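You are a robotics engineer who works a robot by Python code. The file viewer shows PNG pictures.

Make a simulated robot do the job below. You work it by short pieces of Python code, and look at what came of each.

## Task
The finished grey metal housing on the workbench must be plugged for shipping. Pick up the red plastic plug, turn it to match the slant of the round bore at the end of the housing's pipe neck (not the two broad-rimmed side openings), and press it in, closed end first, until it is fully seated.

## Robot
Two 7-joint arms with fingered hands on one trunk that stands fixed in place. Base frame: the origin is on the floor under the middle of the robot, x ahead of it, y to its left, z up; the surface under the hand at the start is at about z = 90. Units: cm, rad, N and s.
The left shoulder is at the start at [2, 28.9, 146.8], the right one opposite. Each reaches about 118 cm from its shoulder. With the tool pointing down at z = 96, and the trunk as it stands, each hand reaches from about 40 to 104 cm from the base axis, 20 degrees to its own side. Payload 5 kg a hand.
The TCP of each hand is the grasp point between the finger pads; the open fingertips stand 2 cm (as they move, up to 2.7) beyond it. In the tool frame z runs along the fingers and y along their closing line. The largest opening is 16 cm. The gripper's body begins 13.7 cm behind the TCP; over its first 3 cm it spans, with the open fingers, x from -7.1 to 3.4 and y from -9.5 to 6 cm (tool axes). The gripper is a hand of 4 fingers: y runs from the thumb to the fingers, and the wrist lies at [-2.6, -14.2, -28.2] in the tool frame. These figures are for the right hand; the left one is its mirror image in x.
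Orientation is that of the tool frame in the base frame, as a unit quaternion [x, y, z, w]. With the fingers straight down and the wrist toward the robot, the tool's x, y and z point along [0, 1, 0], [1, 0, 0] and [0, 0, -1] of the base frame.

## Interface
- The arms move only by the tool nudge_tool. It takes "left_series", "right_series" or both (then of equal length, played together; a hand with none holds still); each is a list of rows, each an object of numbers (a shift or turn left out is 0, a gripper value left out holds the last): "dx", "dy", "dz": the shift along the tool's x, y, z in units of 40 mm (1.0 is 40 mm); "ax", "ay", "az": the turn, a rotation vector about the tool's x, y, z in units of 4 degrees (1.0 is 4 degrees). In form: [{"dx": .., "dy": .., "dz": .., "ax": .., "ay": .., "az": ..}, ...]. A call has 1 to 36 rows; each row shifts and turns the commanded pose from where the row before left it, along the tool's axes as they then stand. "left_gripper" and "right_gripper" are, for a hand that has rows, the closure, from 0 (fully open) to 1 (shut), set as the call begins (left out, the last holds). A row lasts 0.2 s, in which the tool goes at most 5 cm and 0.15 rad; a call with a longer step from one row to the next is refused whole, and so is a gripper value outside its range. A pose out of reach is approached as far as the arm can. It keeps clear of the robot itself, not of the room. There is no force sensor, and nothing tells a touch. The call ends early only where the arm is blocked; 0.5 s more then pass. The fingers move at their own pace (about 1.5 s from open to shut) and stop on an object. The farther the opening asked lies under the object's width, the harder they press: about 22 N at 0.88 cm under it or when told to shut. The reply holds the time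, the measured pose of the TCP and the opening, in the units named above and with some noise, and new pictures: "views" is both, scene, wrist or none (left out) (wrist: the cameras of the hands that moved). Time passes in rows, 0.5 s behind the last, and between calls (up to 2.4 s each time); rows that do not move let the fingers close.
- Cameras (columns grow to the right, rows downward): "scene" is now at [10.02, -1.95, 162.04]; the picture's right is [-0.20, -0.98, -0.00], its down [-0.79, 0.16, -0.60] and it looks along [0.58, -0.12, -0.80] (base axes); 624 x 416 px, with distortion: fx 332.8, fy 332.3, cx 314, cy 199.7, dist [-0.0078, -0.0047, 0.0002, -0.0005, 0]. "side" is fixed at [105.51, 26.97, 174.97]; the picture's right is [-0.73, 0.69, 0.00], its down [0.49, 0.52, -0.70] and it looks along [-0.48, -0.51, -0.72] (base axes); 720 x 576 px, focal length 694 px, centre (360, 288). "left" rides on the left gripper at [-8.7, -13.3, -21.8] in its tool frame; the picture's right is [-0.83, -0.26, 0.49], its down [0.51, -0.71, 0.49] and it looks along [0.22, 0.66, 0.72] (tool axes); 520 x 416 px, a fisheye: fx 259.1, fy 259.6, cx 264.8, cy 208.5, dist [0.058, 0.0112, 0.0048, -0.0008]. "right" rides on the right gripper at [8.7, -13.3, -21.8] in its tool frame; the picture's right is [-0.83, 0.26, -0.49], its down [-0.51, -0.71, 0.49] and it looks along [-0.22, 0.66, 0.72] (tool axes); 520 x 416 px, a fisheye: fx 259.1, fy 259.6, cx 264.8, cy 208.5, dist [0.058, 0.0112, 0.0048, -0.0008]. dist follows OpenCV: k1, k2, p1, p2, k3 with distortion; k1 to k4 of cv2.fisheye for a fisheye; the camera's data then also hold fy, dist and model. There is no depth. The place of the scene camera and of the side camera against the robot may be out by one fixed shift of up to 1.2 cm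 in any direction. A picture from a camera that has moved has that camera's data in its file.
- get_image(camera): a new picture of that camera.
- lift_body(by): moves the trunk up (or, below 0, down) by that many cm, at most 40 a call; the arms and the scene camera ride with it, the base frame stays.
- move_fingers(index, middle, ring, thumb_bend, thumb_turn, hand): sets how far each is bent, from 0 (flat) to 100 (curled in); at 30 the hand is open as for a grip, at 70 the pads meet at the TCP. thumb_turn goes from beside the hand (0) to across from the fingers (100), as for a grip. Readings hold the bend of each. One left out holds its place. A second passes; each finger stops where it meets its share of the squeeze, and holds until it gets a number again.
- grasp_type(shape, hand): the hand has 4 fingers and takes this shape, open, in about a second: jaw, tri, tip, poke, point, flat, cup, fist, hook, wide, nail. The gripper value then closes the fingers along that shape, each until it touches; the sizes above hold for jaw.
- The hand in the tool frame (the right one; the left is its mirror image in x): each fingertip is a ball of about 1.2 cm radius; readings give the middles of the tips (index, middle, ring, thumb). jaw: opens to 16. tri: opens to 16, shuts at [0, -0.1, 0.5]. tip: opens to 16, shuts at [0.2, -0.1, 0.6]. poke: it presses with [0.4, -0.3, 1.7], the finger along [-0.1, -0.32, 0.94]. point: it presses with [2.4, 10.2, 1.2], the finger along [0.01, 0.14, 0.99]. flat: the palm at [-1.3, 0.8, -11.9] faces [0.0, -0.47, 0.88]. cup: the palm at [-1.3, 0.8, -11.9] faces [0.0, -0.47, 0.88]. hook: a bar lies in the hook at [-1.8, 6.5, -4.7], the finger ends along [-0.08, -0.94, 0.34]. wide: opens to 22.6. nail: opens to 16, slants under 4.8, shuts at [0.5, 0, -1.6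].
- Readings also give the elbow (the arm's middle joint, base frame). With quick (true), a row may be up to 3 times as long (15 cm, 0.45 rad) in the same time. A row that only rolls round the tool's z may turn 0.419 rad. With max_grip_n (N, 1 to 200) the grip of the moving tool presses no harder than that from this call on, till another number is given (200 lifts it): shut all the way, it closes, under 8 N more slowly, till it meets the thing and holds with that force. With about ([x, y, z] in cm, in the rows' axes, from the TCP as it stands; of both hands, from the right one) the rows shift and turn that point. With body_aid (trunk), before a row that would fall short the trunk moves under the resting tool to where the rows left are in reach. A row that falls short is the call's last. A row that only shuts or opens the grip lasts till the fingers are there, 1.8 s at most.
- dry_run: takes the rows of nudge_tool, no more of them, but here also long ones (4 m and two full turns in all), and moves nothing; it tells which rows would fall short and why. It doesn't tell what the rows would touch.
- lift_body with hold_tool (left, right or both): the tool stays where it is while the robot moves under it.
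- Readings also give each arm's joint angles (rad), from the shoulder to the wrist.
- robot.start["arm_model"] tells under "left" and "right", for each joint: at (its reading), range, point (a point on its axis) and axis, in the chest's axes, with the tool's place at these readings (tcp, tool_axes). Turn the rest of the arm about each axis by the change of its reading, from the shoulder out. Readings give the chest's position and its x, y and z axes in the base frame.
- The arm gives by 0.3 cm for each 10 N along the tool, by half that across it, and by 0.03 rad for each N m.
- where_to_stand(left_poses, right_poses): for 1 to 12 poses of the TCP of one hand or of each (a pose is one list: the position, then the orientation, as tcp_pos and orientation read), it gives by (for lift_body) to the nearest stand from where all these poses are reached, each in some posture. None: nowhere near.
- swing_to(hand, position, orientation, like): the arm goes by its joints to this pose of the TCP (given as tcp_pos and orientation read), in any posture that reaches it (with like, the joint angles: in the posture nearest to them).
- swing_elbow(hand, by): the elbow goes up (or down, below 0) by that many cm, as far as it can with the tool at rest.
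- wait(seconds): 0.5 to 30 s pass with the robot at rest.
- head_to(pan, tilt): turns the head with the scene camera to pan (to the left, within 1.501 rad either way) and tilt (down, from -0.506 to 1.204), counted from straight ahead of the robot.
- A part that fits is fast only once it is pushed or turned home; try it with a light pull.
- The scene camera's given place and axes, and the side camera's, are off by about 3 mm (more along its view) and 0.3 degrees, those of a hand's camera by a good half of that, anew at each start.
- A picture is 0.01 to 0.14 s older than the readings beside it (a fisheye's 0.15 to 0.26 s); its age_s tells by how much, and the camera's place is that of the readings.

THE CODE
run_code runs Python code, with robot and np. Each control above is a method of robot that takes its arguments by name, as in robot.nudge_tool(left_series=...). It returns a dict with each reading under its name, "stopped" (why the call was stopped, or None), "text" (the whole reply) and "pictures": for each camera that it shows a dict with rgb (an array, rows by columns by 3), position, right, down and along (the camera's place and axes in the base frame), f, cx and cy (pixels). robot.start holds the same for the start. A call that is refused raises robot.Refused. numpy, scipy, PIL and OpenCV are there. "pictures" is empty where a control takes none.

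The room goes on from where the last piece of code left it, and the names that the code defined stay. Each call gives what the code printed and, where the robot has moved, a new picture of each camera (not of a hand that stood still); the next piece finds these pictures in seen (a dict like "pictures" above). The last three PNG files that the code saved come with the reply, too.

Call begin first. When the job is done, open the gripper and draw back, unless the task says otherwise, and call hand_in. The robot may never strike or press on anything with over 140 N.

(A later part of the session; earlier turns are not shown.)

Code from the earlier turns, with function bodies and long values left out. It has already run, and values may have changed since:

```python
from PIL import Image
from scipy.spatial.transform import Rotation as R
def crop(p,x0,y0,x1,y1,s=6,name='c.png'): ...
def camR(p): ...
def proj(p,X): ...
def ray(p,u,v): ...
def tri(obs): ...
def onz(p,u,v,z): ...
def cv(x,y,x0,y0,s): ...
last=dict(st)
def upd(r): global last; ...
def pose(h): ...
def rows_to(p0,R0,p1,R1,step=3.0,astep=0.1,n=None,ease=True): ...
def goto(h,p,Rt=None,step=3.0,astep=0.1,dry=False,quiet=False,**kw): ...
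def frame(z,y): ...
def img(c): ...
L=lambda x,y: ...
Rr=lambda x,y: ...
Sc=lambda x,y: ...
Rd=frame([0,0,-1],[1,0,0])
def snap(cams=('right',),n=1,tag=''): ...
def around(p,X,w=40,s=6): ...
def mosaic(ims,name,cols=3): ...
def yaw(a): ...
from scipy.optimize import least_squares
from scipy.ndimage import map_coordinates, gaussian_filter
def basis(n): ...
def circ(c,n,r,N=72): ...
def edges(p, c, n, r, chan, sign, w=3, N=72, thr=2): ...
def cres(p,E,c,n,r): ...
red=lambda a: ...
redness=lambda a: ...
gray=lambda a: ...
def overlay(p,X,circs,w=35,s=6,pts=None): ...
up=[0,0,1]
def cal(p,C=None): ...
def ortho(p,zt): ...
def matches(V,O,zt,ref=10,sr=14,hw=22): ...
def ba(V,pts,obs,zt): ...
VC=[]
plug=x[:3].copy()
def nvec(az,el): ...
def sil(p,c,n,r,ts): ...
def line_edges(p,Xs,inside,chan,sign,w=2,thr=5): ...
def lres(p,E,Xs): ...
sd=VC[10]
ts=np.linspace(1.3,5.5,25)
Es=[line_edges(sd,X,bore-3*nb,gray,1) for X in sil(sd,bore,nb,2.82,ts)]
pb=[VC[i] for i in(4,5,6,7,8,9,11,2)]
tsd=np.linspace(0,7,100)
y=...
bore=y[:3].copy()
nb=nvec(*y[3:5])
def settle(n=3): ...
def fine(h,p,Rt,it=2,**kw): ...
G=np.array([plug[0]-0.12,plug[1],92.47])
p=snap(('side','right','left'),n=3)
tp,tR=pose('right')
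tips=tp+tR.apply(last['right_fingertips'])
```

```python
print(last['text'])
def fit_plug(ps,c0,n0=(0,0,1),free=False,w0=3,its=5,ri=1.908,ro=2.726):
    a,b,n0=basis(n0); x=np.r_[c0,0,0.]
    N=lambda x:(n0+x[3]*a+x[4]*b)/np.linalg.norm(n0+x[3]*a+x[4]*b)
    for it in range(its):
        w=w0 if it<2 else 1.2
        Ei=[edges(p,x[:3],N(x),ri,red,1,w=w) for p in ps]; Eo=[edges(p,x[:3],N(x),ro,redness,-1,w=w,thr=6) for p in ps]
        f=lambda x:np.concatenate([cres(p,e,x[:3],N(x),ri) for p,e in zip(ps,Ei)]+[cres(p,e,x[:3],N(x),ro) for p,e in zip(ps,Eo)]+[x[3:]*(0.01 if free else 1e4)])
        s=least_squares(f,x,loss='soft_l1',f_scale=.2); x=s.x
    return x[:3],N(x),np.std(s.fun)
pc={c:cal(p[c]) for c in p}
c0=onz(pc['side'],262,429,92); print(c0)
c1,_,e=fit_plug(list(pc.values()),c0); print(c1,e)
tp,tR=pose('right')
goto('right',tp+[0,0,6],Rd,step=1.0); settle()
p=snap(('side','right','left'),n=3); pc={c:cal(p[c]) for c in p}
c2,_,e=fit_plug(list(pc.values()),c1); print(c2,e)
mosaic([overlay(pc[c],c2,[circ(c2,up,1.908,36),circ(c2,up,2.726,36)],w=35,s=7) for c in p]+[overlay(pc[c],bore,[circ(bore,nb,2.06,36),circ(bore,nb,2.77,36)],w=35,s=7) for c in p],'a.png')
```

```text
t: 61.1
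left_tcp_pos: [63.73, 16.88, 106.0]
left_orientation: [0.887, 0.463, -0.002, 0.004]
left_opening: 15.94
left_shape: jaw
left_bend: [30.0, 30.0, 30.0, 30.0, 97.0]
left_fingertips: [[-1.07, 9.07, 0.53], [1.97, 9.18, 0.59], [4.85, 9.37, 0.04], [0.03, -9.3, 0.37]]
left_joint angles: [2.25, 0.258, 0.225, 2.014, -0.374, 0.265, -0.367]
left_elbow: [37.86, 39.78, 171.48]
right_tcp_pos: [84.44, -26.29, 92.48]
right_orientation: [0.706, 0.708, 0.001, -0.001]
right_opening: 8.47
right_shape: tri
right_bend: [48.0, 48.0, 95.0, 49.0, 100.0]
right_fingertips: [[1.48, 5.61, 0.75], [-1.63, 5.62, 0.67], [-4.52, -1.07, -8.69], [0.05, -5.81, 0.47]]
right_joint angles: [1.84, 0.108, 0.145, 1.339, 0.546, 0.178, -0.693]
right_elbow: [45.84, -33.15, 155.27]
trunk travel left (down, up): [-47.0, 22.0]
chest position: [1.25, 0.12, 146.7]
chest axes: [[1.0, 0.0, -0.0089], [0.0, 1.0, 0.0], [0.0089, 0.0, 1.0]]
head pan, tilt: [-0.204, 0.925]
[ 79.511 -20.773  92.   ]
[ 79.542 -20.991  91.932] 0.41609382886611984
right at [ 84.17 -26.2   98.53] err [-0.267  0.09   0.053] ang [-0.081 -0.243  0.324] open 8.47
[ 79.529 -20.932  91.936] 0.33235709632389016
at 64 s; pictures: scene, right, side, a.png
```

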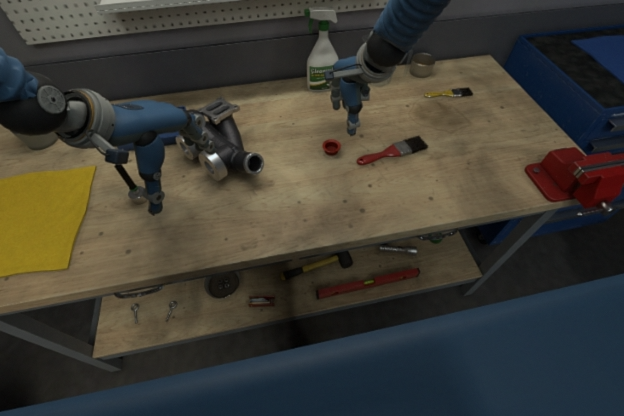

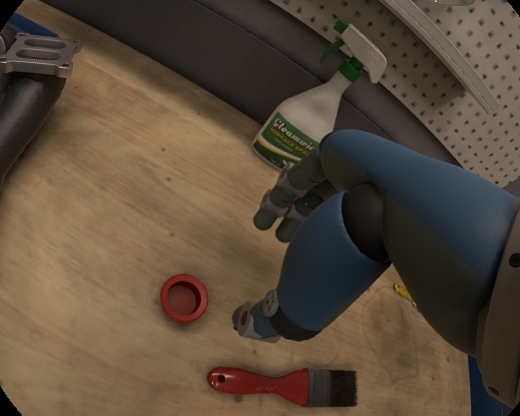

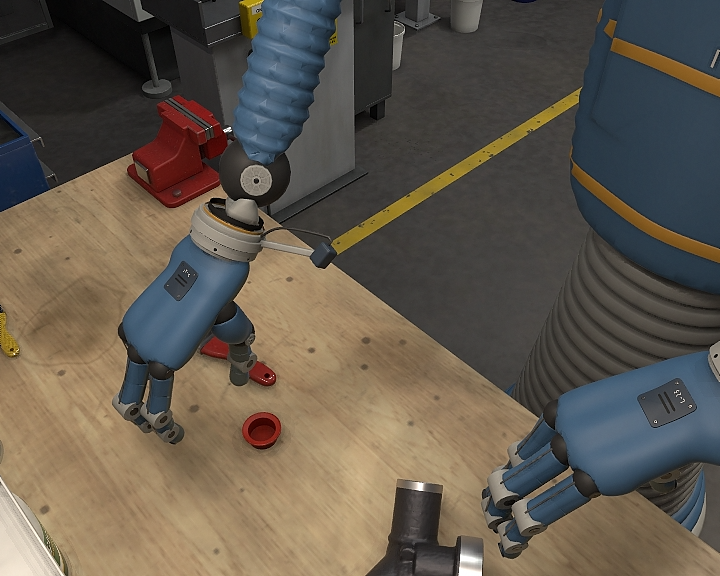

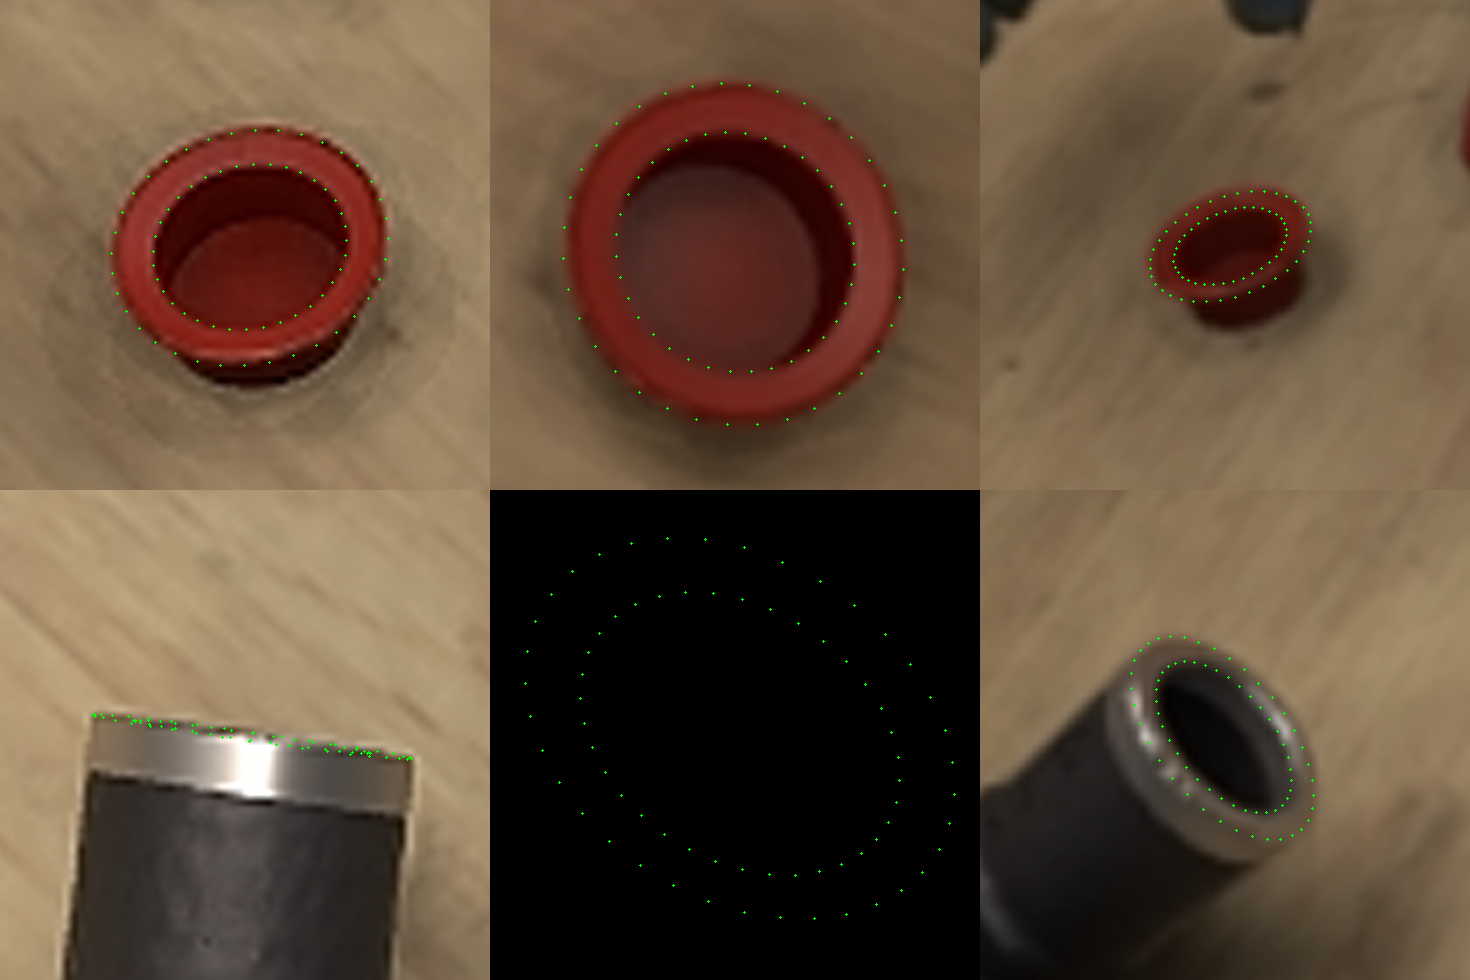

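```python
plug=np.array([79.53,-20.95,91.97]); G=np.array([plug[0]-0.12,plug[1],92.47])
def redcen(p):
    a=p['rgb'].astype(float); m=(a[...,0]>1.9*a[...,1])&(a[...,0]>40); u,v=proj(cal(p),plug)[0]
    yy,xx=np.nonzero(m); k=np.hypot(xx-u,yy-v)<28
    return (xx[k].mean().round(1),yy[k].mean().round(1),k.sum()) if k.any() else None
for dz in (6,6,3,1,0,0):
    goto('right',G+[0,0,dz],Rd,step=1.0,quiet=True)
    rs=[]
    for _ in range(3):
        upd(robot.wait(seconds=.5)); rs.append(pose('right')[0]-G-[0,0,dz])
    rc=redcen(snap(('side',))['side'])
    print(dz,np.array(rs).round(2).tolist(),rc)
    if rc is None or rc[2]<500: break
p=snap(('side','right','left'),n=3); pc={c:cal(p[c]) for c in p}
tp,tR=pose('right'); tips=tp+tR.apply(last['right_fingertips']); print(tips)
print(fit_plug(list(pc.values()),plug))
mosaic([overlay(pc[c],plug,[tips[[0,1,3]]],w=60,s=5) for c in p],'a.png')
```

```text
6 [[0.04, -0.13, 0.07], [0.06, -0.13, 0.07], [0.05, -0.13, 0.06]] (np.float64(261.3), np.float64(429.4), np.int64(1081))
6 [[0.09, 0.0, 0.08], [0.1, 0.0, 0.08], [0.1, -0.01, 0.08]] (np.float64(261.3), np.float64(429.4), np.int64(1074))
3 [[0.03, 0.13, 0.01], [0.02, 0.14, 0.0], [0.02, 0.13, 0.0]] (np.float64(261.4), np.float64(429.3), np.int64(1060))
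1 [[0.12, -0.09, -0.3], [0.11, -0.09, -0.3], [0.12, -0.09, -0.3]] (np.float64(261.4), np.float64(429.4), np.int64(1054))
0 [[-0.07, 0.09, 0.08], [-0.08, 0.09, 0.08], [-0.08, 0.09, 0.08]] (np.float64(261.5), np.float64(429.3), np.int64(1028))
0 [[0.08, -0.05, -0.18], [0.08, -0.06, -0.18], [0.09, -0.06, -0.18]] (np.float64(261.5), np.float64(429.3), np.int64(1029))
[[ 85.113 -19.543  91.538]
 [ 85.114 -22.653  91.605]
 [ 78.429 -25.564 100.962]
 [ 73.69  -20.942  91.828]]
(array([ 79.548, -20.937,  91.998]), array([-0.,  0.,  1.]), np.float64(0.4324283590272381))
at 80 s; pictures: scene, right, side, a.png
```

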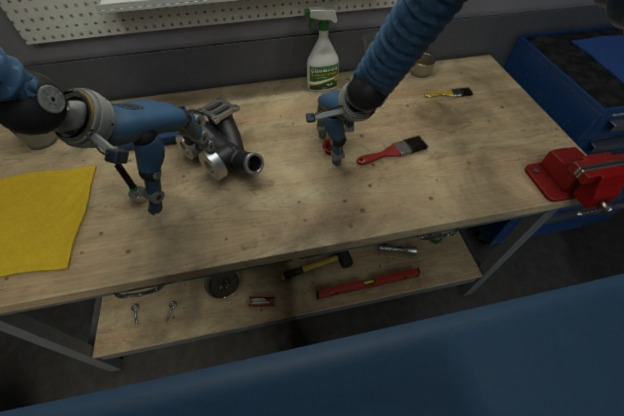

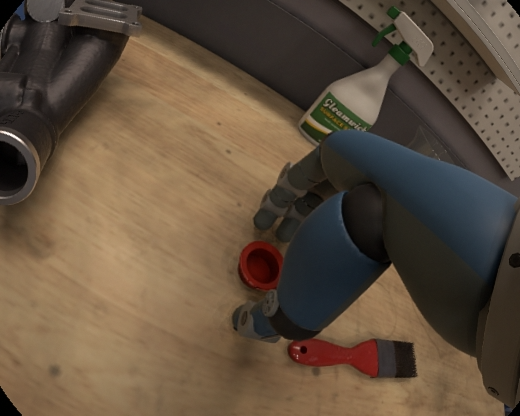

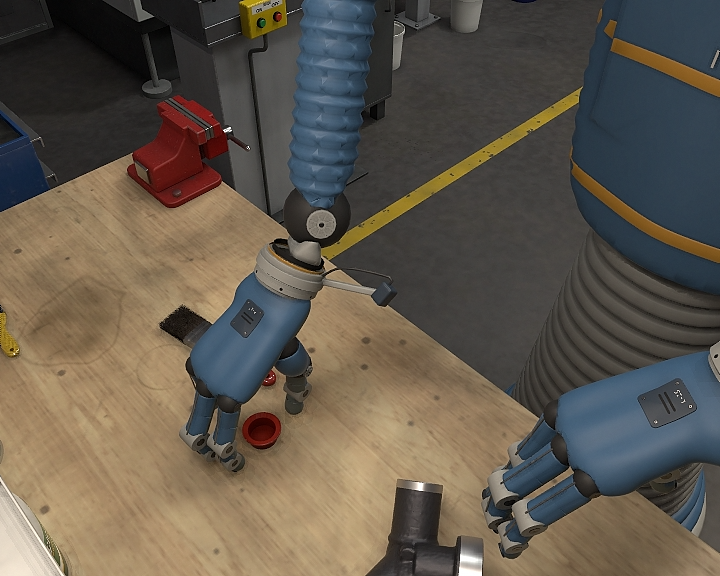

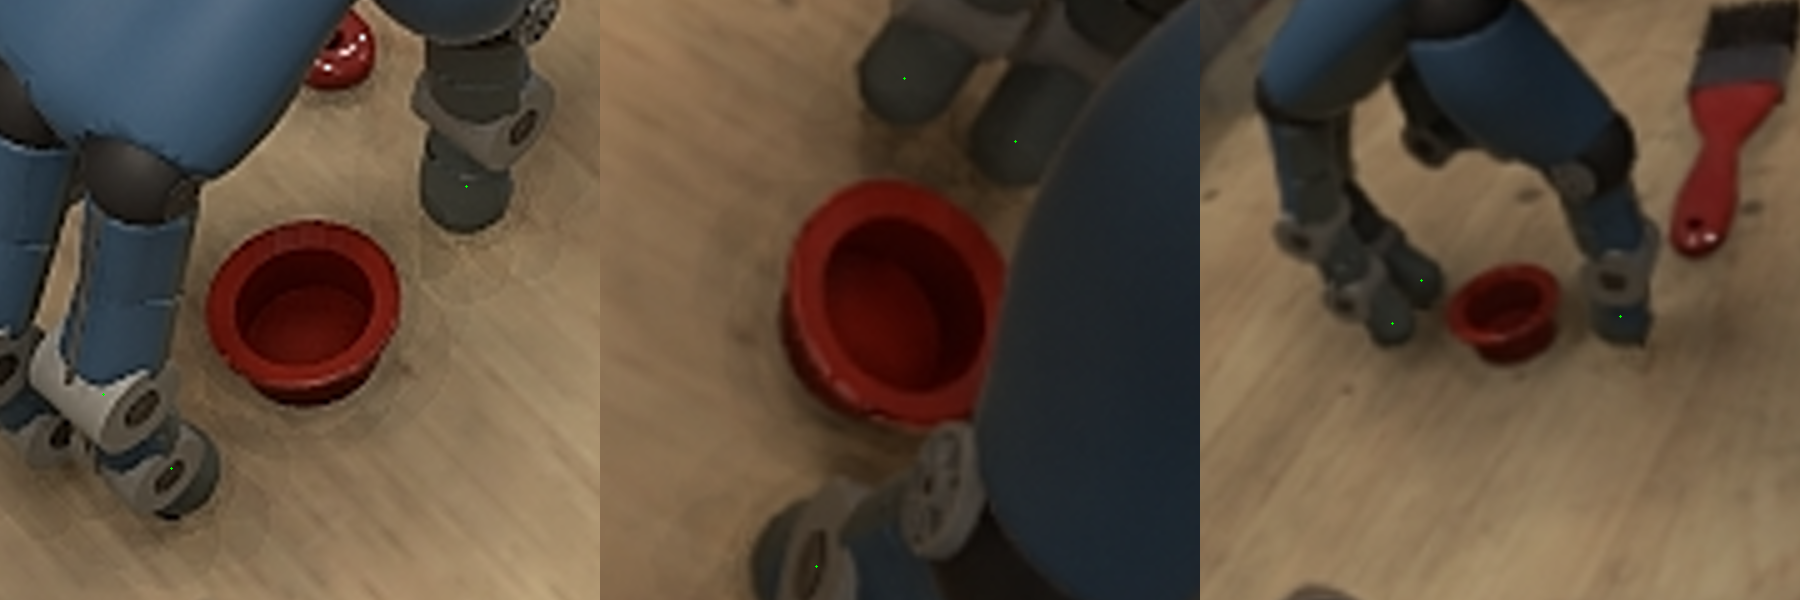

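```python
def nud(h,dw=(0,0,0),rw=(0,0,0),n=1,**kw):
    p0,R0=pose(h); rows=rows_to(p0,R0,p0+np.array(dw),R.from_rotvec(np.radians(rw))*R0,n=n)
    return upd(robot.nudge_tool(**{h+'_series':rows},**kw))
for d in ([0,0,0],[0,0,0],[0,0,.1],[0,0,.1],[0,0,0]):
    nud('right',d); a=pose('right')[0]-G; settle(1); print(d,a.round(2),(pose('right')[0]-G).round(2),np.degrees((Rd.inv()*pose('right')[1]).as_rotvec()).round(2))
```

```text
[0, 0, 0] [ 0.09 -0.06 -0.18] [ 0.08 -0.06 -0.18] [0.08 0.24 0.16]
[0, 0, 0] [ 0.08 -0.06 -0.18] [ 0.08 -0.06 -0.18] [0.08 0.24 0.16]
[0, 0, 0.1] [-0.07  0.    0.13] [-0.07 -0.01  0.11] [0.08 0.24 0.16]
[0, 0, 0.1] [-0.06  0.14  0.29] [-0.06  0.15  0.28] [0.08 0.24 0.16]
[0, 0, 0] [-0.06  0.15  0.28] [-0.06  0.15  0.28] [0.08 0.24 0.16]
at 85 s; pictures: scene, right, side
```

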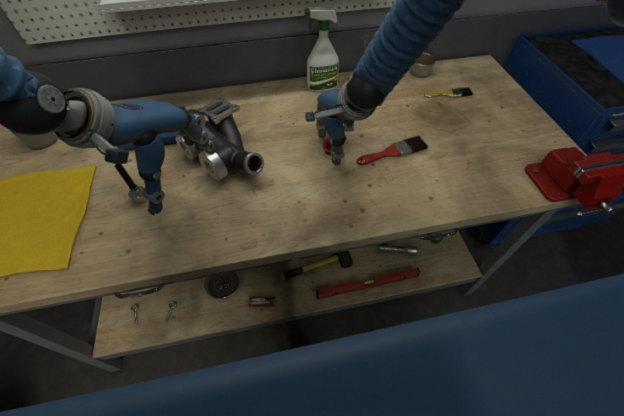

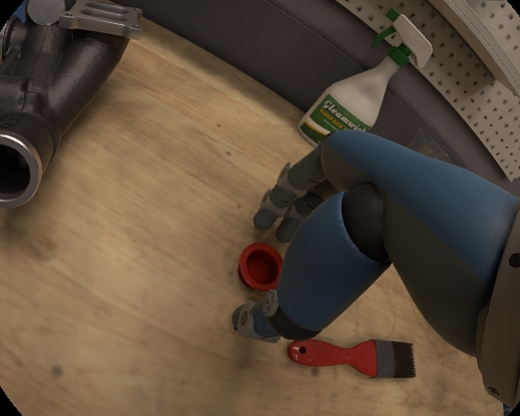

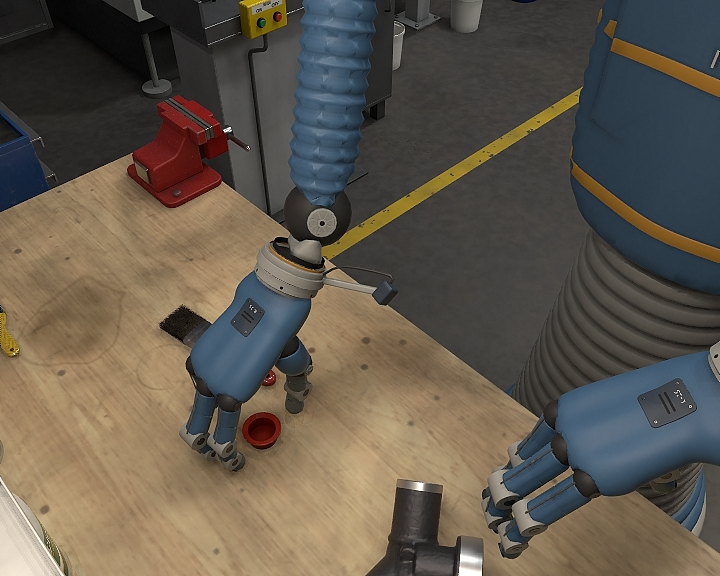

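```python
def hit(h,p,tol=0.09,N=25,gain=0.5,W=np.eye(3)):
    for i in range(N):
        e=np.array(p)-pose(h)[0]
        if np.linalg.norm(W@e)<tol: break
        nud(h,gain*e)
    settle(1); print('hit',i,(pose(h)[0]-np.array(p)).round(2))
hit('right',G,0.1,W=np.diag([.7,.7,1.5]))
r=upd(robot.nudge_tool(right_series=[{}]*5,right_gripper=0.6)); print(r['right_opening'],r['right_fingertips'])
r=upd(robot.nudge_tool(right_series=[{}]*10,right_gripper=1.0,max_grip_n=7)); settle(2); print(last['right_opening'],last['right_fingertips'])
p=snap(('side','right','left'),n=3); pc={c:cal(p[c]) for c in p}
tp,tR=pose('right'); tips=tp+tR.apply(last['right_fingertips']); print(tips)
print(fit_plug(list(pc.values()),plug,free=True))
mosaic([overlay(pc[c],plug,[tips[[0,1,3]]],w=50,s=6) for c in p],'a.png')
```

```text
hit 3 [ 0.1   0.04 -0.02]
6.45 [[1.57, 4.39, 0.57], [-1.62, 4.51, 0.61], [-4.52, -1.07, -8.69], [0.0, -4.59, 0.47]]
4.71 [[1.48, 3.43, 0.64], [-1.54, 3.47, 0.59], [-4.48, -0.73, -10.3], [0.09, -3.61, 0.42]]
[[ 82.943 -19.437  91.811]
 [ 82.975 -22.457  91.849]
 [ 78.782 -25.432 102.732]
 [ 75.9   -20.808  92.036]]
(array([ 79.685, -20.939,  92.016]), array([-0.007,  0.031,  1.   ]), np.float64(0.4246374967666084))
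at 92 s; pictures: scene, right, side, a.png
```

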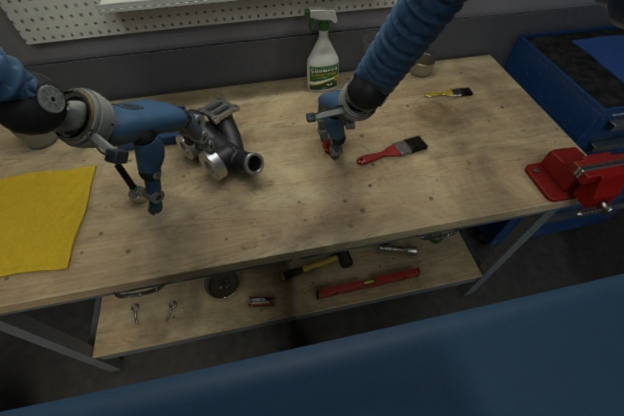

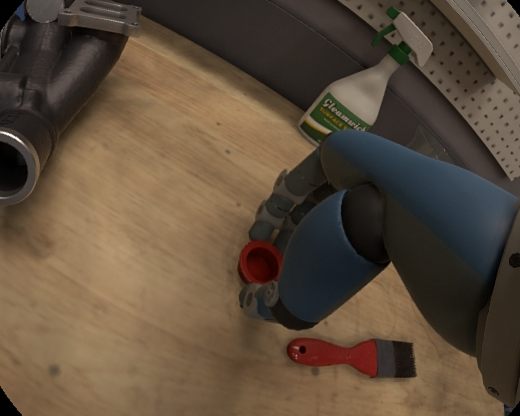

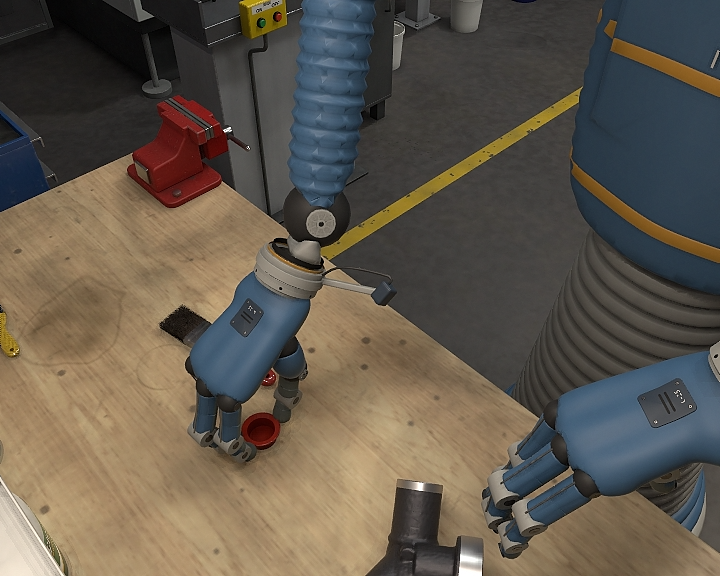

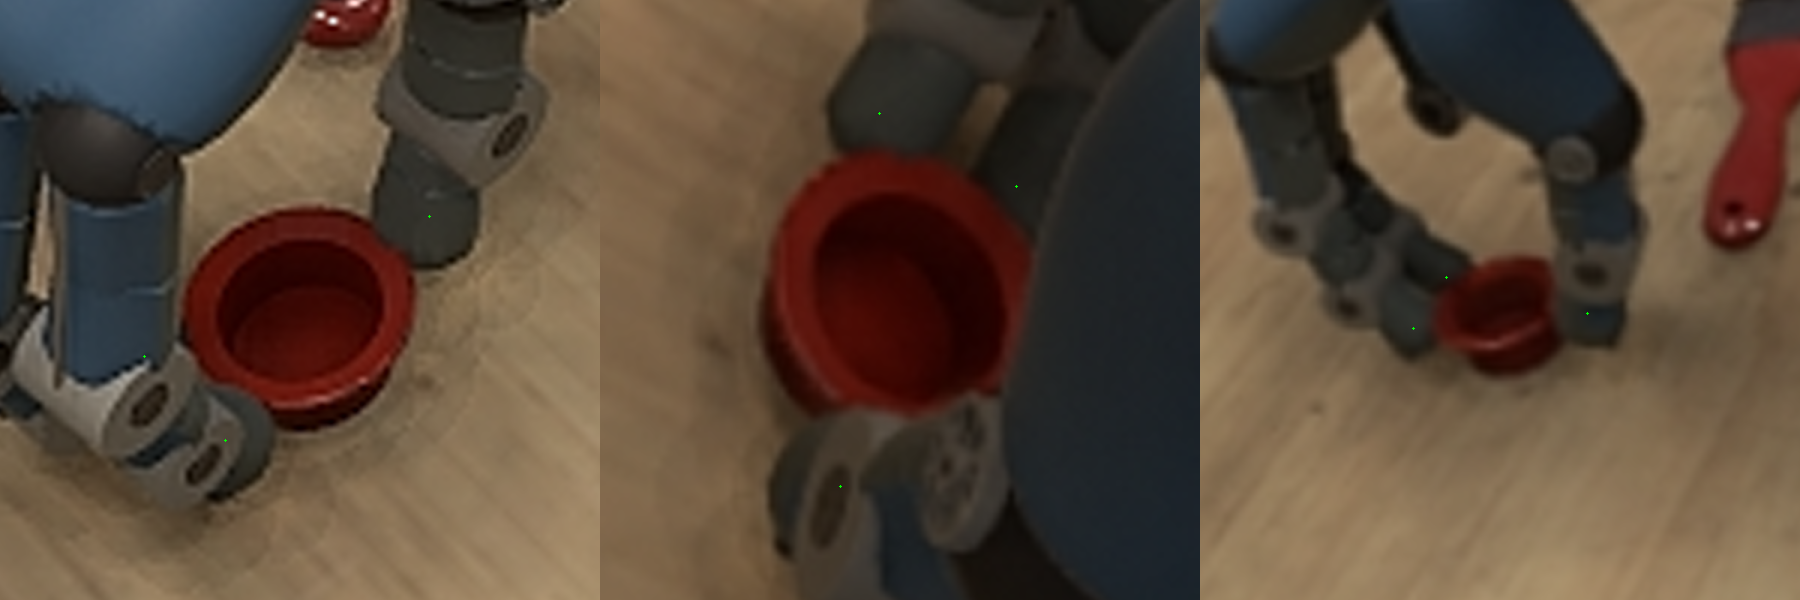

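```python
r=upd(robot.nudge_tool(right_series=[{}]*5,right_gripper=1.0,max_grip_n=14)); print(last['right_opening'],last['right_fingertips'])
nud('right',[0,0,3],n=5); nud('right',[0,0,7],n=5); settle(2); print(last['right_opening'],last['right_fingertips'])
p=snap(('side','right','left'),n=4); pc={c:cal(p[c]) for c in p}
tp,tR=pose('right'); c0=tp+tR.apply([0,.15,.45])
c,n,e=fit_plug(list(pc.values()),c0,free=True); print(c,n,e,tR.inv().apply(c-tp),tR.inv().apply(n))
mosaic([overlay(pc[k],c,[circ(c,n,1.908,36),circ(c,n,2.726,36),circ(c-2*n,n,2.0,36)],w=40,s=7) for k in p],'a.png')
```

```text
4.59 [[1.54, 3.42, 0.67], [-1.62, 3.42, 0.5], [-4.48, -0.73, -10.3], [0.0, -3.49, 0.33]]
4.59 [[1.54, 3.42, 0.67], [-1.62, 3.42, 0.5], [-4.48, -0.73, -10.3], [0.0, -3.49, 0.33]]
[ 79.846 -20.958 102.229] [-0.024 -0.004  1.   ] 0.3803821969330252 [0.075 0.404 0.442] [-0.007 -0.021 -1.   ]
at 98 s; pictures: scene, right, side, a.png
```

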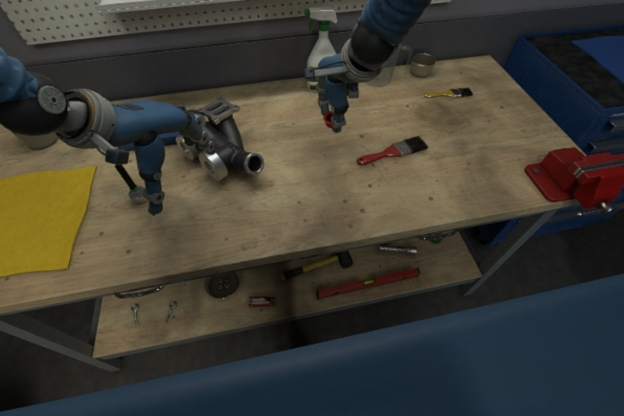

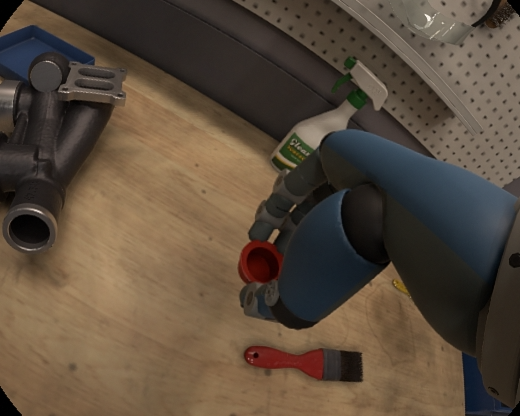

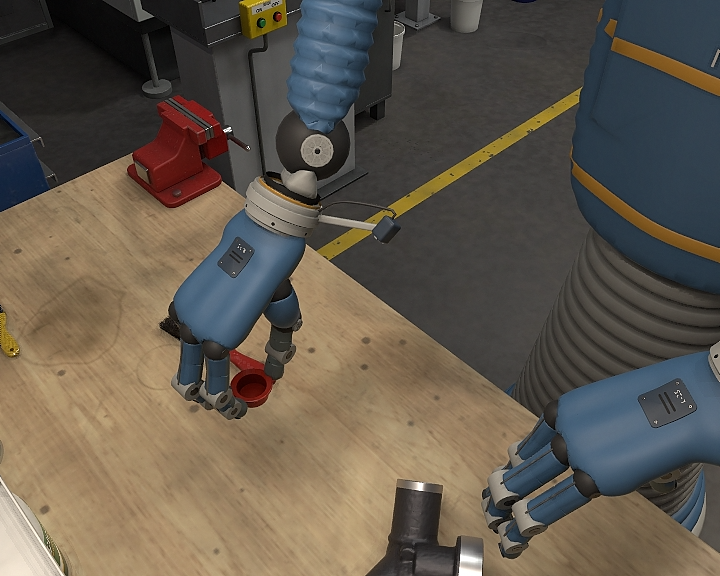

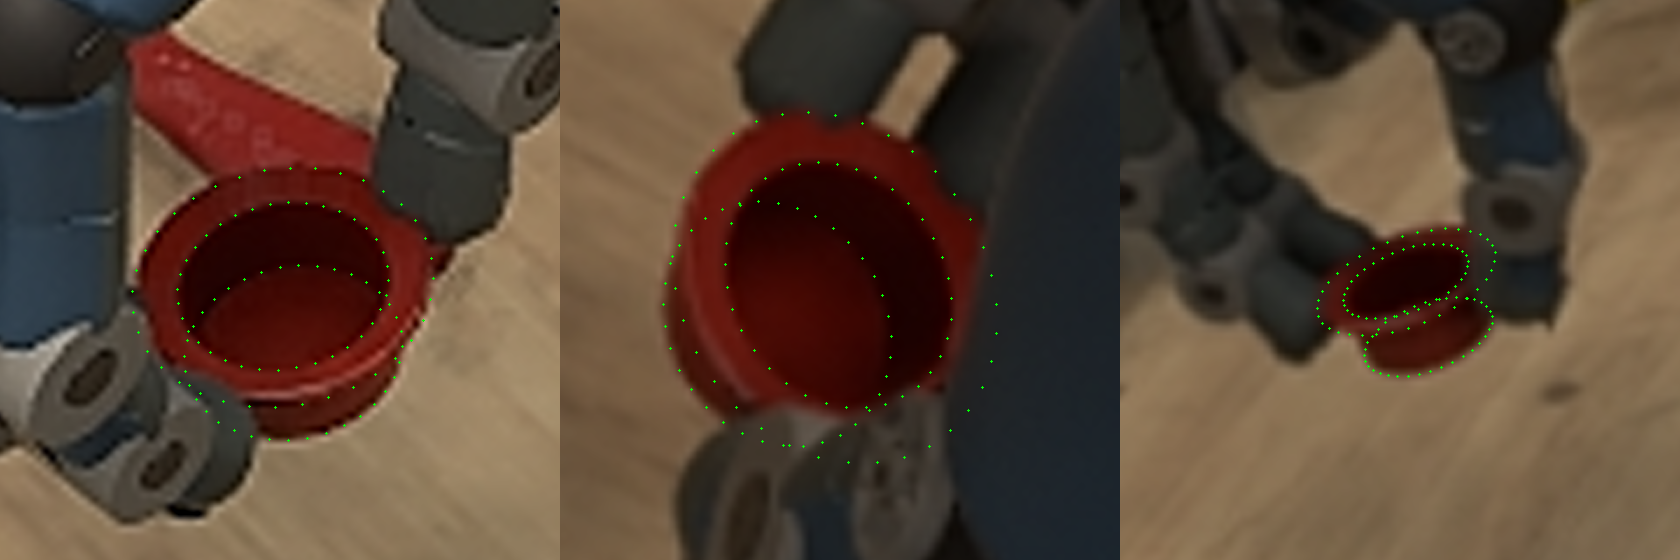

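```python
inh_c=tR.inv().apply(c-tp); inh_n=tR.inv().apply(n)
hperp=np.cross(nb,[0,0,1]); hperp/=np.linalg.norm(hperp); print(hperp)
camL=np.array([-8.7,-13.3,-21.8]); ML=np.array([[-0.83,-0.26,0.49],[0.51,-0.71,0.49],[0.22,0.66,0.72]])
def left_pose(Cc,px,roll):
    d=np.array([(px[0]-264.8)/259,(px[1]-208.5)/259]); th=np.linalg.norm(d)/1.02; dc=np.r_[d/np.linalg.norm(d)*np.sin(th),np.cos(th)]; dt=ML.T@dc
    v=bore-Cc; v/=np.linalg.norm(v)
    R0,_=R.align_vectors([v,[0,0,1]],[dt,[-.5,.5,-.7]],weights=[1000,1])
    Rt=R.from_rotvec(v*np.radians(roll))*R0
    return Cc-Rt.apply(camL),Rt
for el in(15,25):
  for px in[(380,300),(400,220),(360,130)]:
    for roll in(-20,0,20):
        Cc=bore+25*(np.cos(np.radians(el))*hperp+np.sin(np.radians(el))*np.array([0,0,1]))
        t,Rt=left_pose(Cc,px,roll); pts_=t+Rt.apply([[-1,9.1,.5],[4.85,9.4,0],[0,-9.3,.4],[2.6,-14.2,-28.2]])
        print(el,px,roll,t.round(0),pts_.round(0).tolist())
```

```text
[-0.611  0.792  0.   ]
15 (380, 300) -20 [80. 10. 95.] [[88.0, 11.0, 100.0], [90.0, 14.0, 95.0], [72.0, 7.0, 91.0], [57.0, 31.0, 97.0]]
15 (380, 300) 0 [81.  9. 99.] [[87.0, 8.0, 106.0], [90.0, 12.0, 103.0], [75.0, 8.0, 92.0], [60.0, 33.0, 99.0]]
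15 (380, 300) 20 [ 81.   7. 103.] [[85.0, 5.0, 110.0], [89.0, 9.0, 109.0], [76.0, 9.0, 95.0], [62.0, 33.0, 103.0]]
15 (400, 220) -20 [77. 11. 88.] [[86.0, 11.0, 92.0], [87.0, 15.0, 88.0], [68.0, 10.0, 85.0], [57.0, 33.0, 99.0]]
15 (400, 220) 0 [80. 12. 92.] [[87.0, 10.0, 97.0], [90.0, 15.0, 95.0], [72.0, 12.0, 87.0], [59.0, 33.0, 102.0]]
15 (400, 220) 20 [82. 12. 97.] [[87.0, 8.0, 103.0], [91.0, 13.0, 102.0], [76.0, 14.0, 90.0], [60.0, 33.0, 105.0]]
15 (360, 130) -20 [71.  9. 84.] [[80.0, 7.0, 85.0], [81.0, 11.0, 81.0], [62.0, 11.0, 82.0], [59.0, 33.0, 101.0]]
15 (360, 130) 0 [75. 12. 86.] [[83.0, 8.0, 88.0], [86.0, 13.0, 86.0], [67.0, 15.0, 83.0], [61.0, 33.0, 104.0]]
15 (360, 130) 20 [79. 14. 89.] [[85.0, 8.0, 93.0], [89.0, 13.0, 93.0], [72.0, 18.0, 85.0], [61.0, 32.0, 108.0]]
25 (380, 300) -20 [80. 10. 95.] [[88.0, 11.0, 99.0], [90.0, 14.0, 95.0], [72.0, 8.0, 92.0], [57.0, 31.0, 102.0]]
25 (380, 300) 0 [81.  9. 99.] [[88.0, 7.0, 105.0], [91.0, 12.0, 102.0], [74.0, 9.0, 93.0], [60.0, 32.0, 105.0]]
25 (380, 300) 20 [ 81.   7. 103.] [[86.0, 3.0, 109.0], [90.0, 7.0, 108.0], [76.0, 9.0, 95.0], [63.0, 32.0, 108.0]]
25 (400, 220) -20 [76. 12. 89.] [[85.0, 11.0, 91.0], [86.0, 16.0, 88.0], [67.0, 11.0, 87.0], [57.0, 32.0, 105.0]]
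25 (400, 220) 0 [79. 12. 93.] [[87.0, 10.0, 97.0], [89.0, 15.0, 95.0], [71.0, 14.0, 88.0], [60.0, 32.0, 107.0]]
25 (400, 220) 20 [82. 12. 97.] [[88.0, 7.0, 102.0], [91.0, 12.0, 102.0], [75.0, 15.0, 91.0], [61.0, 32.0, 110.0]]
25 (360, 130) -20 [69. 11. 85.] [[78.0, 8.0, 85.0], [79.0, 13.0, 82.0], [60.0, 13.0, 85.0], [60.0, 32.0, 107.0]]
25 (360, 130) 0 [74. 14. 87.] [[82.0, 9.0, 88.0], [85.0, 14.0, 87.0], [65.0, 17.0, 85.0], [62.0, 32.0, 110.0]]
25 (360, 130) 20 [78. 15. 90.] [[85.0, 9.0, 93.0], [88.0, 14.0, 93.0], [71.0, 20.0, 87.0], [63.0, 31.0, 113.0]]
at 98 s; pictures: none, as the robot has not moved
```

```python
cands=[]
for el in(20,28):
  for px in[(370,360),(400,340),(340,385)]:
    for roll in(10,25,40):
        Cc=bore+27*(np.cos(np.radians(el))*hperp+np.sin(np.radians(el))*np.array([0,0,1]))
        t,Rt=left_pose(Cc,px,roll); pts_=t+Rt.apply([[-1,9.1,.5],[4.85,9.4,0],[0,-9.3,.4],[2.6,-14.2,-28.2]])
        cands.append((t,Rt)); print(len(cands)-1,el,px,roll,t.round(0),pts_.round(0).tolist(),Rt.apply([0,.61,.79]).round(2))
```

```text
0 20 (370, 360) 10 [ 80.   9. 107.] [[85.0, 8.0, 114.0], [89.0, 12.0, 112.0], [75.0, 8.0, 99.0], [61.0, 33.0, 103.0]] [ 0.72 -0.65  0.26]
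1 20 (370, 360) 25 [ 79.   6. 109.] [[82.0, 4.0, 117.0], [86.0, 8.0, 116.0], [75.0, 8.0, 100.0], [62.0, 33.0, 105.0]] [ 0.6  -0.74  0.28]
2 20 (370, 360) 40 [ 77.   4. 111.] [[78.0, 0.0, 119.0], [83.0, 3.0, 119.0], [75.0, 7.0, 102.0], [63.0, 33.0, 108.0]] [ 0.48 -0.83  0.27]
3 20 (400, 340) 10 [ 82.  12. 104.] [[87.0, 11.0, 112.0], [90.0, 15.0, 109.0], [76.0, 11.0, 97.0], [59.0, 34.0, 103.0]] [ 0.81 -0.56  0.17]
4 20 (400, 340) 25 [ 81.  10. 107.] [[85.0, 8.0, 115.0], [88.0, 12.0, 114.0], [77.0, 10.0, 99.0], [61.0, 34.0, 105.0]] [ 0.72 -0.66  0.23]
5 20 (400, 340) 40 [ 79.   7. 110.] [[81.0, 4.0, 118.0], [86.0, 8.0, 118.0], [77.0, 10.0, 101.0], [62.0, 34.0, 108.0]] [ 0.6  -0.75  0.25]
6 20 (340, 385) 10 [ 78.   6. 110.] [[82.0, 5.0, 118.0], [87.0, 8.0, 116.0], [74.0, 6.0, 101.0], [63.0, 32.0, 103.0]] [ 0.6  -0.72  0.35]
7 20 (340, 385) 25 [ 76.   3. 111.] [[78.0, 1.0, 120.0], [83.0, 4.0, 119.0], [73.0, 5.0, 102.0], [64.0, 32.0, 106.0]] [ 0.46 -0.82  0.34]
8 20 (340, 385) 40 [ 73.   1. 112.] [[73.0, -3.0, 120.0], [79.0, -1.0, 121.0], [73.0, 4.0, 103.0], [65.0, 31.0, 109.0]] [ 0.32 -0.9   0.28]
9 28 (370, 360) 10 [ 81.   8. 107.] [[86.0, 6.0, 114.0], [90.0, 10.0, 112.0], [75.0, 8.0, 99.0], [61.0, 32.0, 107.0]] [ 0.73 -0.67  0.12]
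10 28 (370, 360) 25 [ 80.   5. 109.] [[83.0, 2.0, 117.0], [88.0, 6.0, 116.0], [76.0, 7.0, 101.0], [63.0, 32.0, 110.0]] [ 0.62 -0.77  0.14]
11 28 (370, 360) 40 [ 78.   3. 110.] [[80.0, -2.0, 118.0], [84.0, 1.0, 118.0], [75.0, 6.0, 102.0], [64.0, 31.0, 112.0]] [ 0.49 -0.86  0.13]
12 28 (400, 340) 10 [ 82.  11. 105.] [[88.0, 10.0, 111.0], [91.0, 14.0, 109.0], [76.0, 11.0, 98.0], [60.0, 33.0, 107.0]] [ 0.82 -0.57  0.04]
13 28 (400, 340) 25 [ 82.   8. 107.] [[86.0, 6.0, 115.0], [90.0, 10.0, 114.0], [77.0, 10.0, 100.0], [61.0, 33.0, 110.0]] [ 0.73 -0.68  0.09]
14 28 (400, 340) 40 [ 80.   6. 110.] [[83.0, 1.0, 117.0], [87.0, 5.0, 118.0], [77.0, 9.0, 102.0], [63.0, 32.0, 112.0]] [ 0.62 -0.77  0.12]
15 28 (340, 385) 10 [ 79.   4. 109.] [[84.0, 2.0, 117.0], [88.0, 6.0, 115.0], [74.0, 5.0, 102.0], [63.0, 32.0, 107.0]] [ 0.62 -0.75  0.22]
16 28 (340, 385) 25 [ 77.   2. 111.] [[80.0, -2.0, 119.0], [85.0, 1.0, 118.0], [74.0, 4.0, 102.0], [65.0, 31.0, 110.0]] [ 0.48 -0.85  0.2 ]
17 28 (340, 385) 40 [ 74.  -1. 111.] [[75.0, -5.0, 119.0], [81.0, -3.0, 120.0], [73.0, 3.0, 103.0], [66.0, 30.0, 113.0]] [ 0.34 -0.93  0.15]
at 98 s; pictures: none, as the robot has not moved
```

```python
RL=frame([.71,-.5,-.5],[.41,-.29,.866])
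goto('left',[70,19,113],yaw(-35),left_gripper=0.9)
r=goto('left',[81,14,108.5],RL,dry=True)
if 'every row' in r['text']:
    goto('left',[76,17,113],RL); goto('left',[81,14,108.5],RL,step=1.5)
def ins_frame(n_bore,n_tool,roll=0):
    R0=frame(-n_bore,-hperp)*R.from_euler('z',roll,degrees=True)
    Rc,_=R.align_vectors([[0,0,-1]],[n_tool])
    return R0*Rc
Ri=ins_frame(nb,inh_n)
def tcp_for(gap,Ri):  # gap: closed end to the bore's face
    return bore+(2.0+gap)*nb-Ri.apply(inh_c)
goto('right',[72,-17,107],Rd)
r=goto('right',tcp_for(8,Ri),Ri,dry=True)
if 'every row' in r['text']:
    goto('right',tcp_for(8,Ri),Ri,step=2,astep=.08); goto('right',tcp_for(4,Ri),Ri,step=1)
settle(2); print(last['text'])
```

```text
left at [ 70.03  19.26 112.83] err [ 0.03  0.26 -0.17] ang [ 0.     0.    -0.181] open 6.46
every row is in reach
left fingertips at the last pose, as now bent (base frame): [[82.5, 11.6, 111.7], [84.3, 13.9, 111.9], [85.5, 16.6, 112.2], [79.5, 15.0, 104.2]]
left at [ 76.09  16.9  113.23] err [ 0.09 -0.1   0.23] ang [-0.246  0.11   0.179] open 1.67
left at [ 80.79  13.78 108.45] err [-0.21 -0.22 -0.05] ang [0.079 0.189 0.05 ] open 1.67
right at [ 71.95 -17.12 106.88] err [-0.05 -0.12 -0.12] ang [-0.162 -0.162  0.324] open 4.57
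every row is in reach
right fingertips at the last pose, as now bent (base frame): [[67.4, -5.5, 103.3], [66.1, -6.4, 100.6], [55.1, -10.1, 103.2], [62.3, -0.6, 102.2]]
right at [ 64.36  -3.63 102.34] err [-0.093  0.206  0.125] ang [ 0.741 -0.11   0.278] open 4.57
right at [ 67.18  -1.63 100.37] err [-0.081  0.038  0.003] ang [-0.136 -0.073  0.046] open 4.55
t: 113.3
left_tcp_pos: [80.74, 13.93, 108.44]
left_orientation: [0.769, 0.399, 0.231, 0.443]
left_opening: 1.67
left_shape: jaw
left_bend: [66.0, 66.0, 66.0, 65.0, 100.0]
left_fingertips: [[-0.91, 1.93, 0.6], [1.9, 2.05, 0.58], [4.82, 2.09, 0.02], [0.02, -2.16, 0.39]]
left_joint angles: [1.55, 0.634, 0.677, 1.602, -1.194, 1.084, -0.279]
left_elbow: [39.36, 53.46, 143.41]
right_tcp_pos: [67.16, -1.61, 100.35]
right_orientation: [0.81, 0.283, 0.484, -0.173]
right_opening: 4.52
right_shape: tri
right_bend: [59.0, 59.0, 100.0, 59.0, 100.0]
right_fingertips: [[1.56, 3.49, 0.62], [-1.62, 3.42, 0.5], [-4.48, -0.73, -10.3], [0.07, -3.49, 0.43]]
right_joint angles: [1.435, 0.253, 0.805, 1.946, 0.024, 1.614, 0.445]
right_elbow: [45.26, -37.57, 138.42]
trunk travel left (down, up): [-47.0, 22.0]
chest position: [1.12, 0.22, 146.88]
chest axes: [[1.0, 0.0, -0.008], [0.0, 1.0, -0.0014], [0.008, 0.0014, 1.0]]
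head pan, tilt: [-0.204, 0.925]
at 113 s; pictures: scene, right, left, side
```

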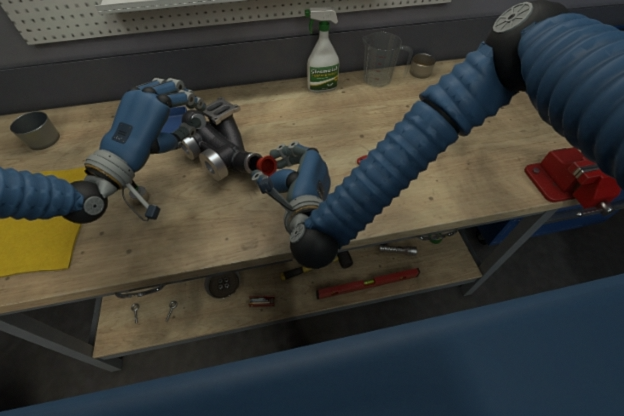

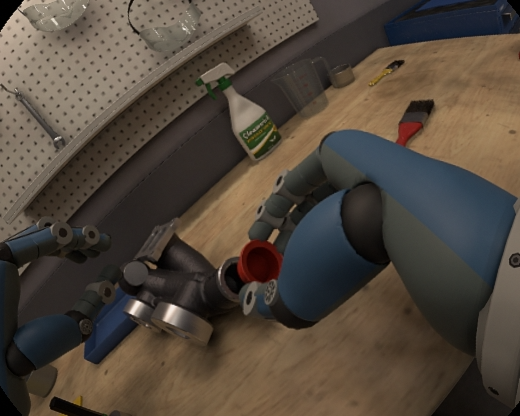

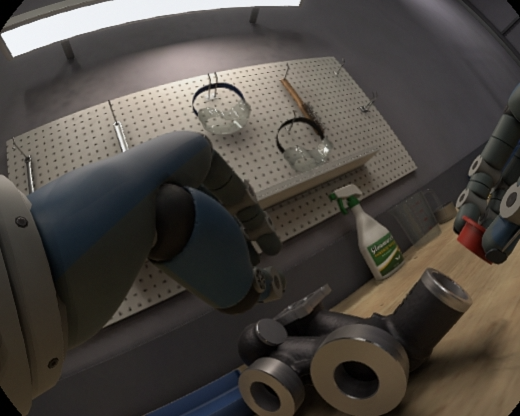

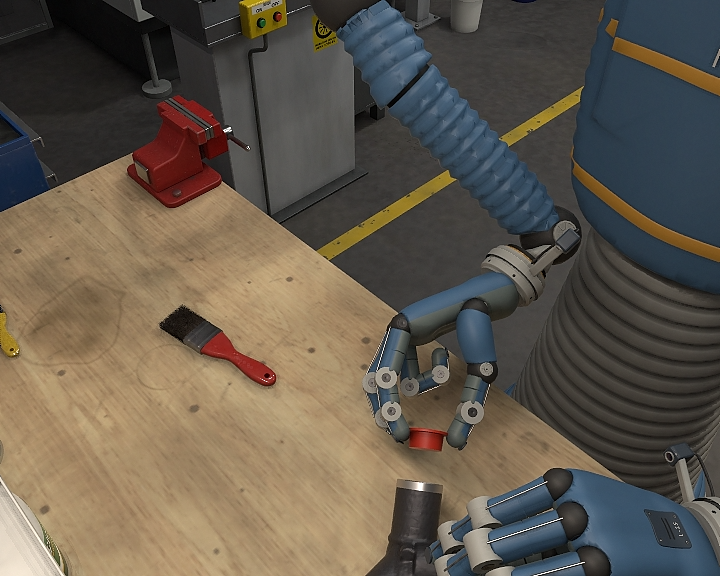

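```python
def plugnow():
    tp,tR=pose('right'); return tp+tR.apply(inh_c),tR.apply(inh_n)
def look(n=4,name='a.png',over=True):
    global p,pc
    p=snap(('side','left','right'),n=n); pc={k:cal(p[k]) for k in p}
    c,n_=plugnow(); mid=(c+bore)/2
    cs=[circ(c,n_,2.726,24),circ(c-2*n_,n_,2.0,24),circ(bore,nb,2.06,24),circ(bore,nb,2.77,24)]
    mosaic([overlay(pc[k],mid,cs if over else [],w=55,s=8) for k in('side','left')],name,2)
look()
c,n_=plugnow()
Image.fromarray(overlay(pc['right'],c,[circ(c,n_,2.726,24),circ(c,n_,1.908,24),circ(bore,nb,2.06,24),circ(bore,nb,2.77,24)],w=55,s=8)).save('b.png')
Image.fromarray(around(pc['side'],c-n_,28,20)[0]).save('c.png')
```

```text
at 113 s; pictures: a.png, b.png, c.png
```

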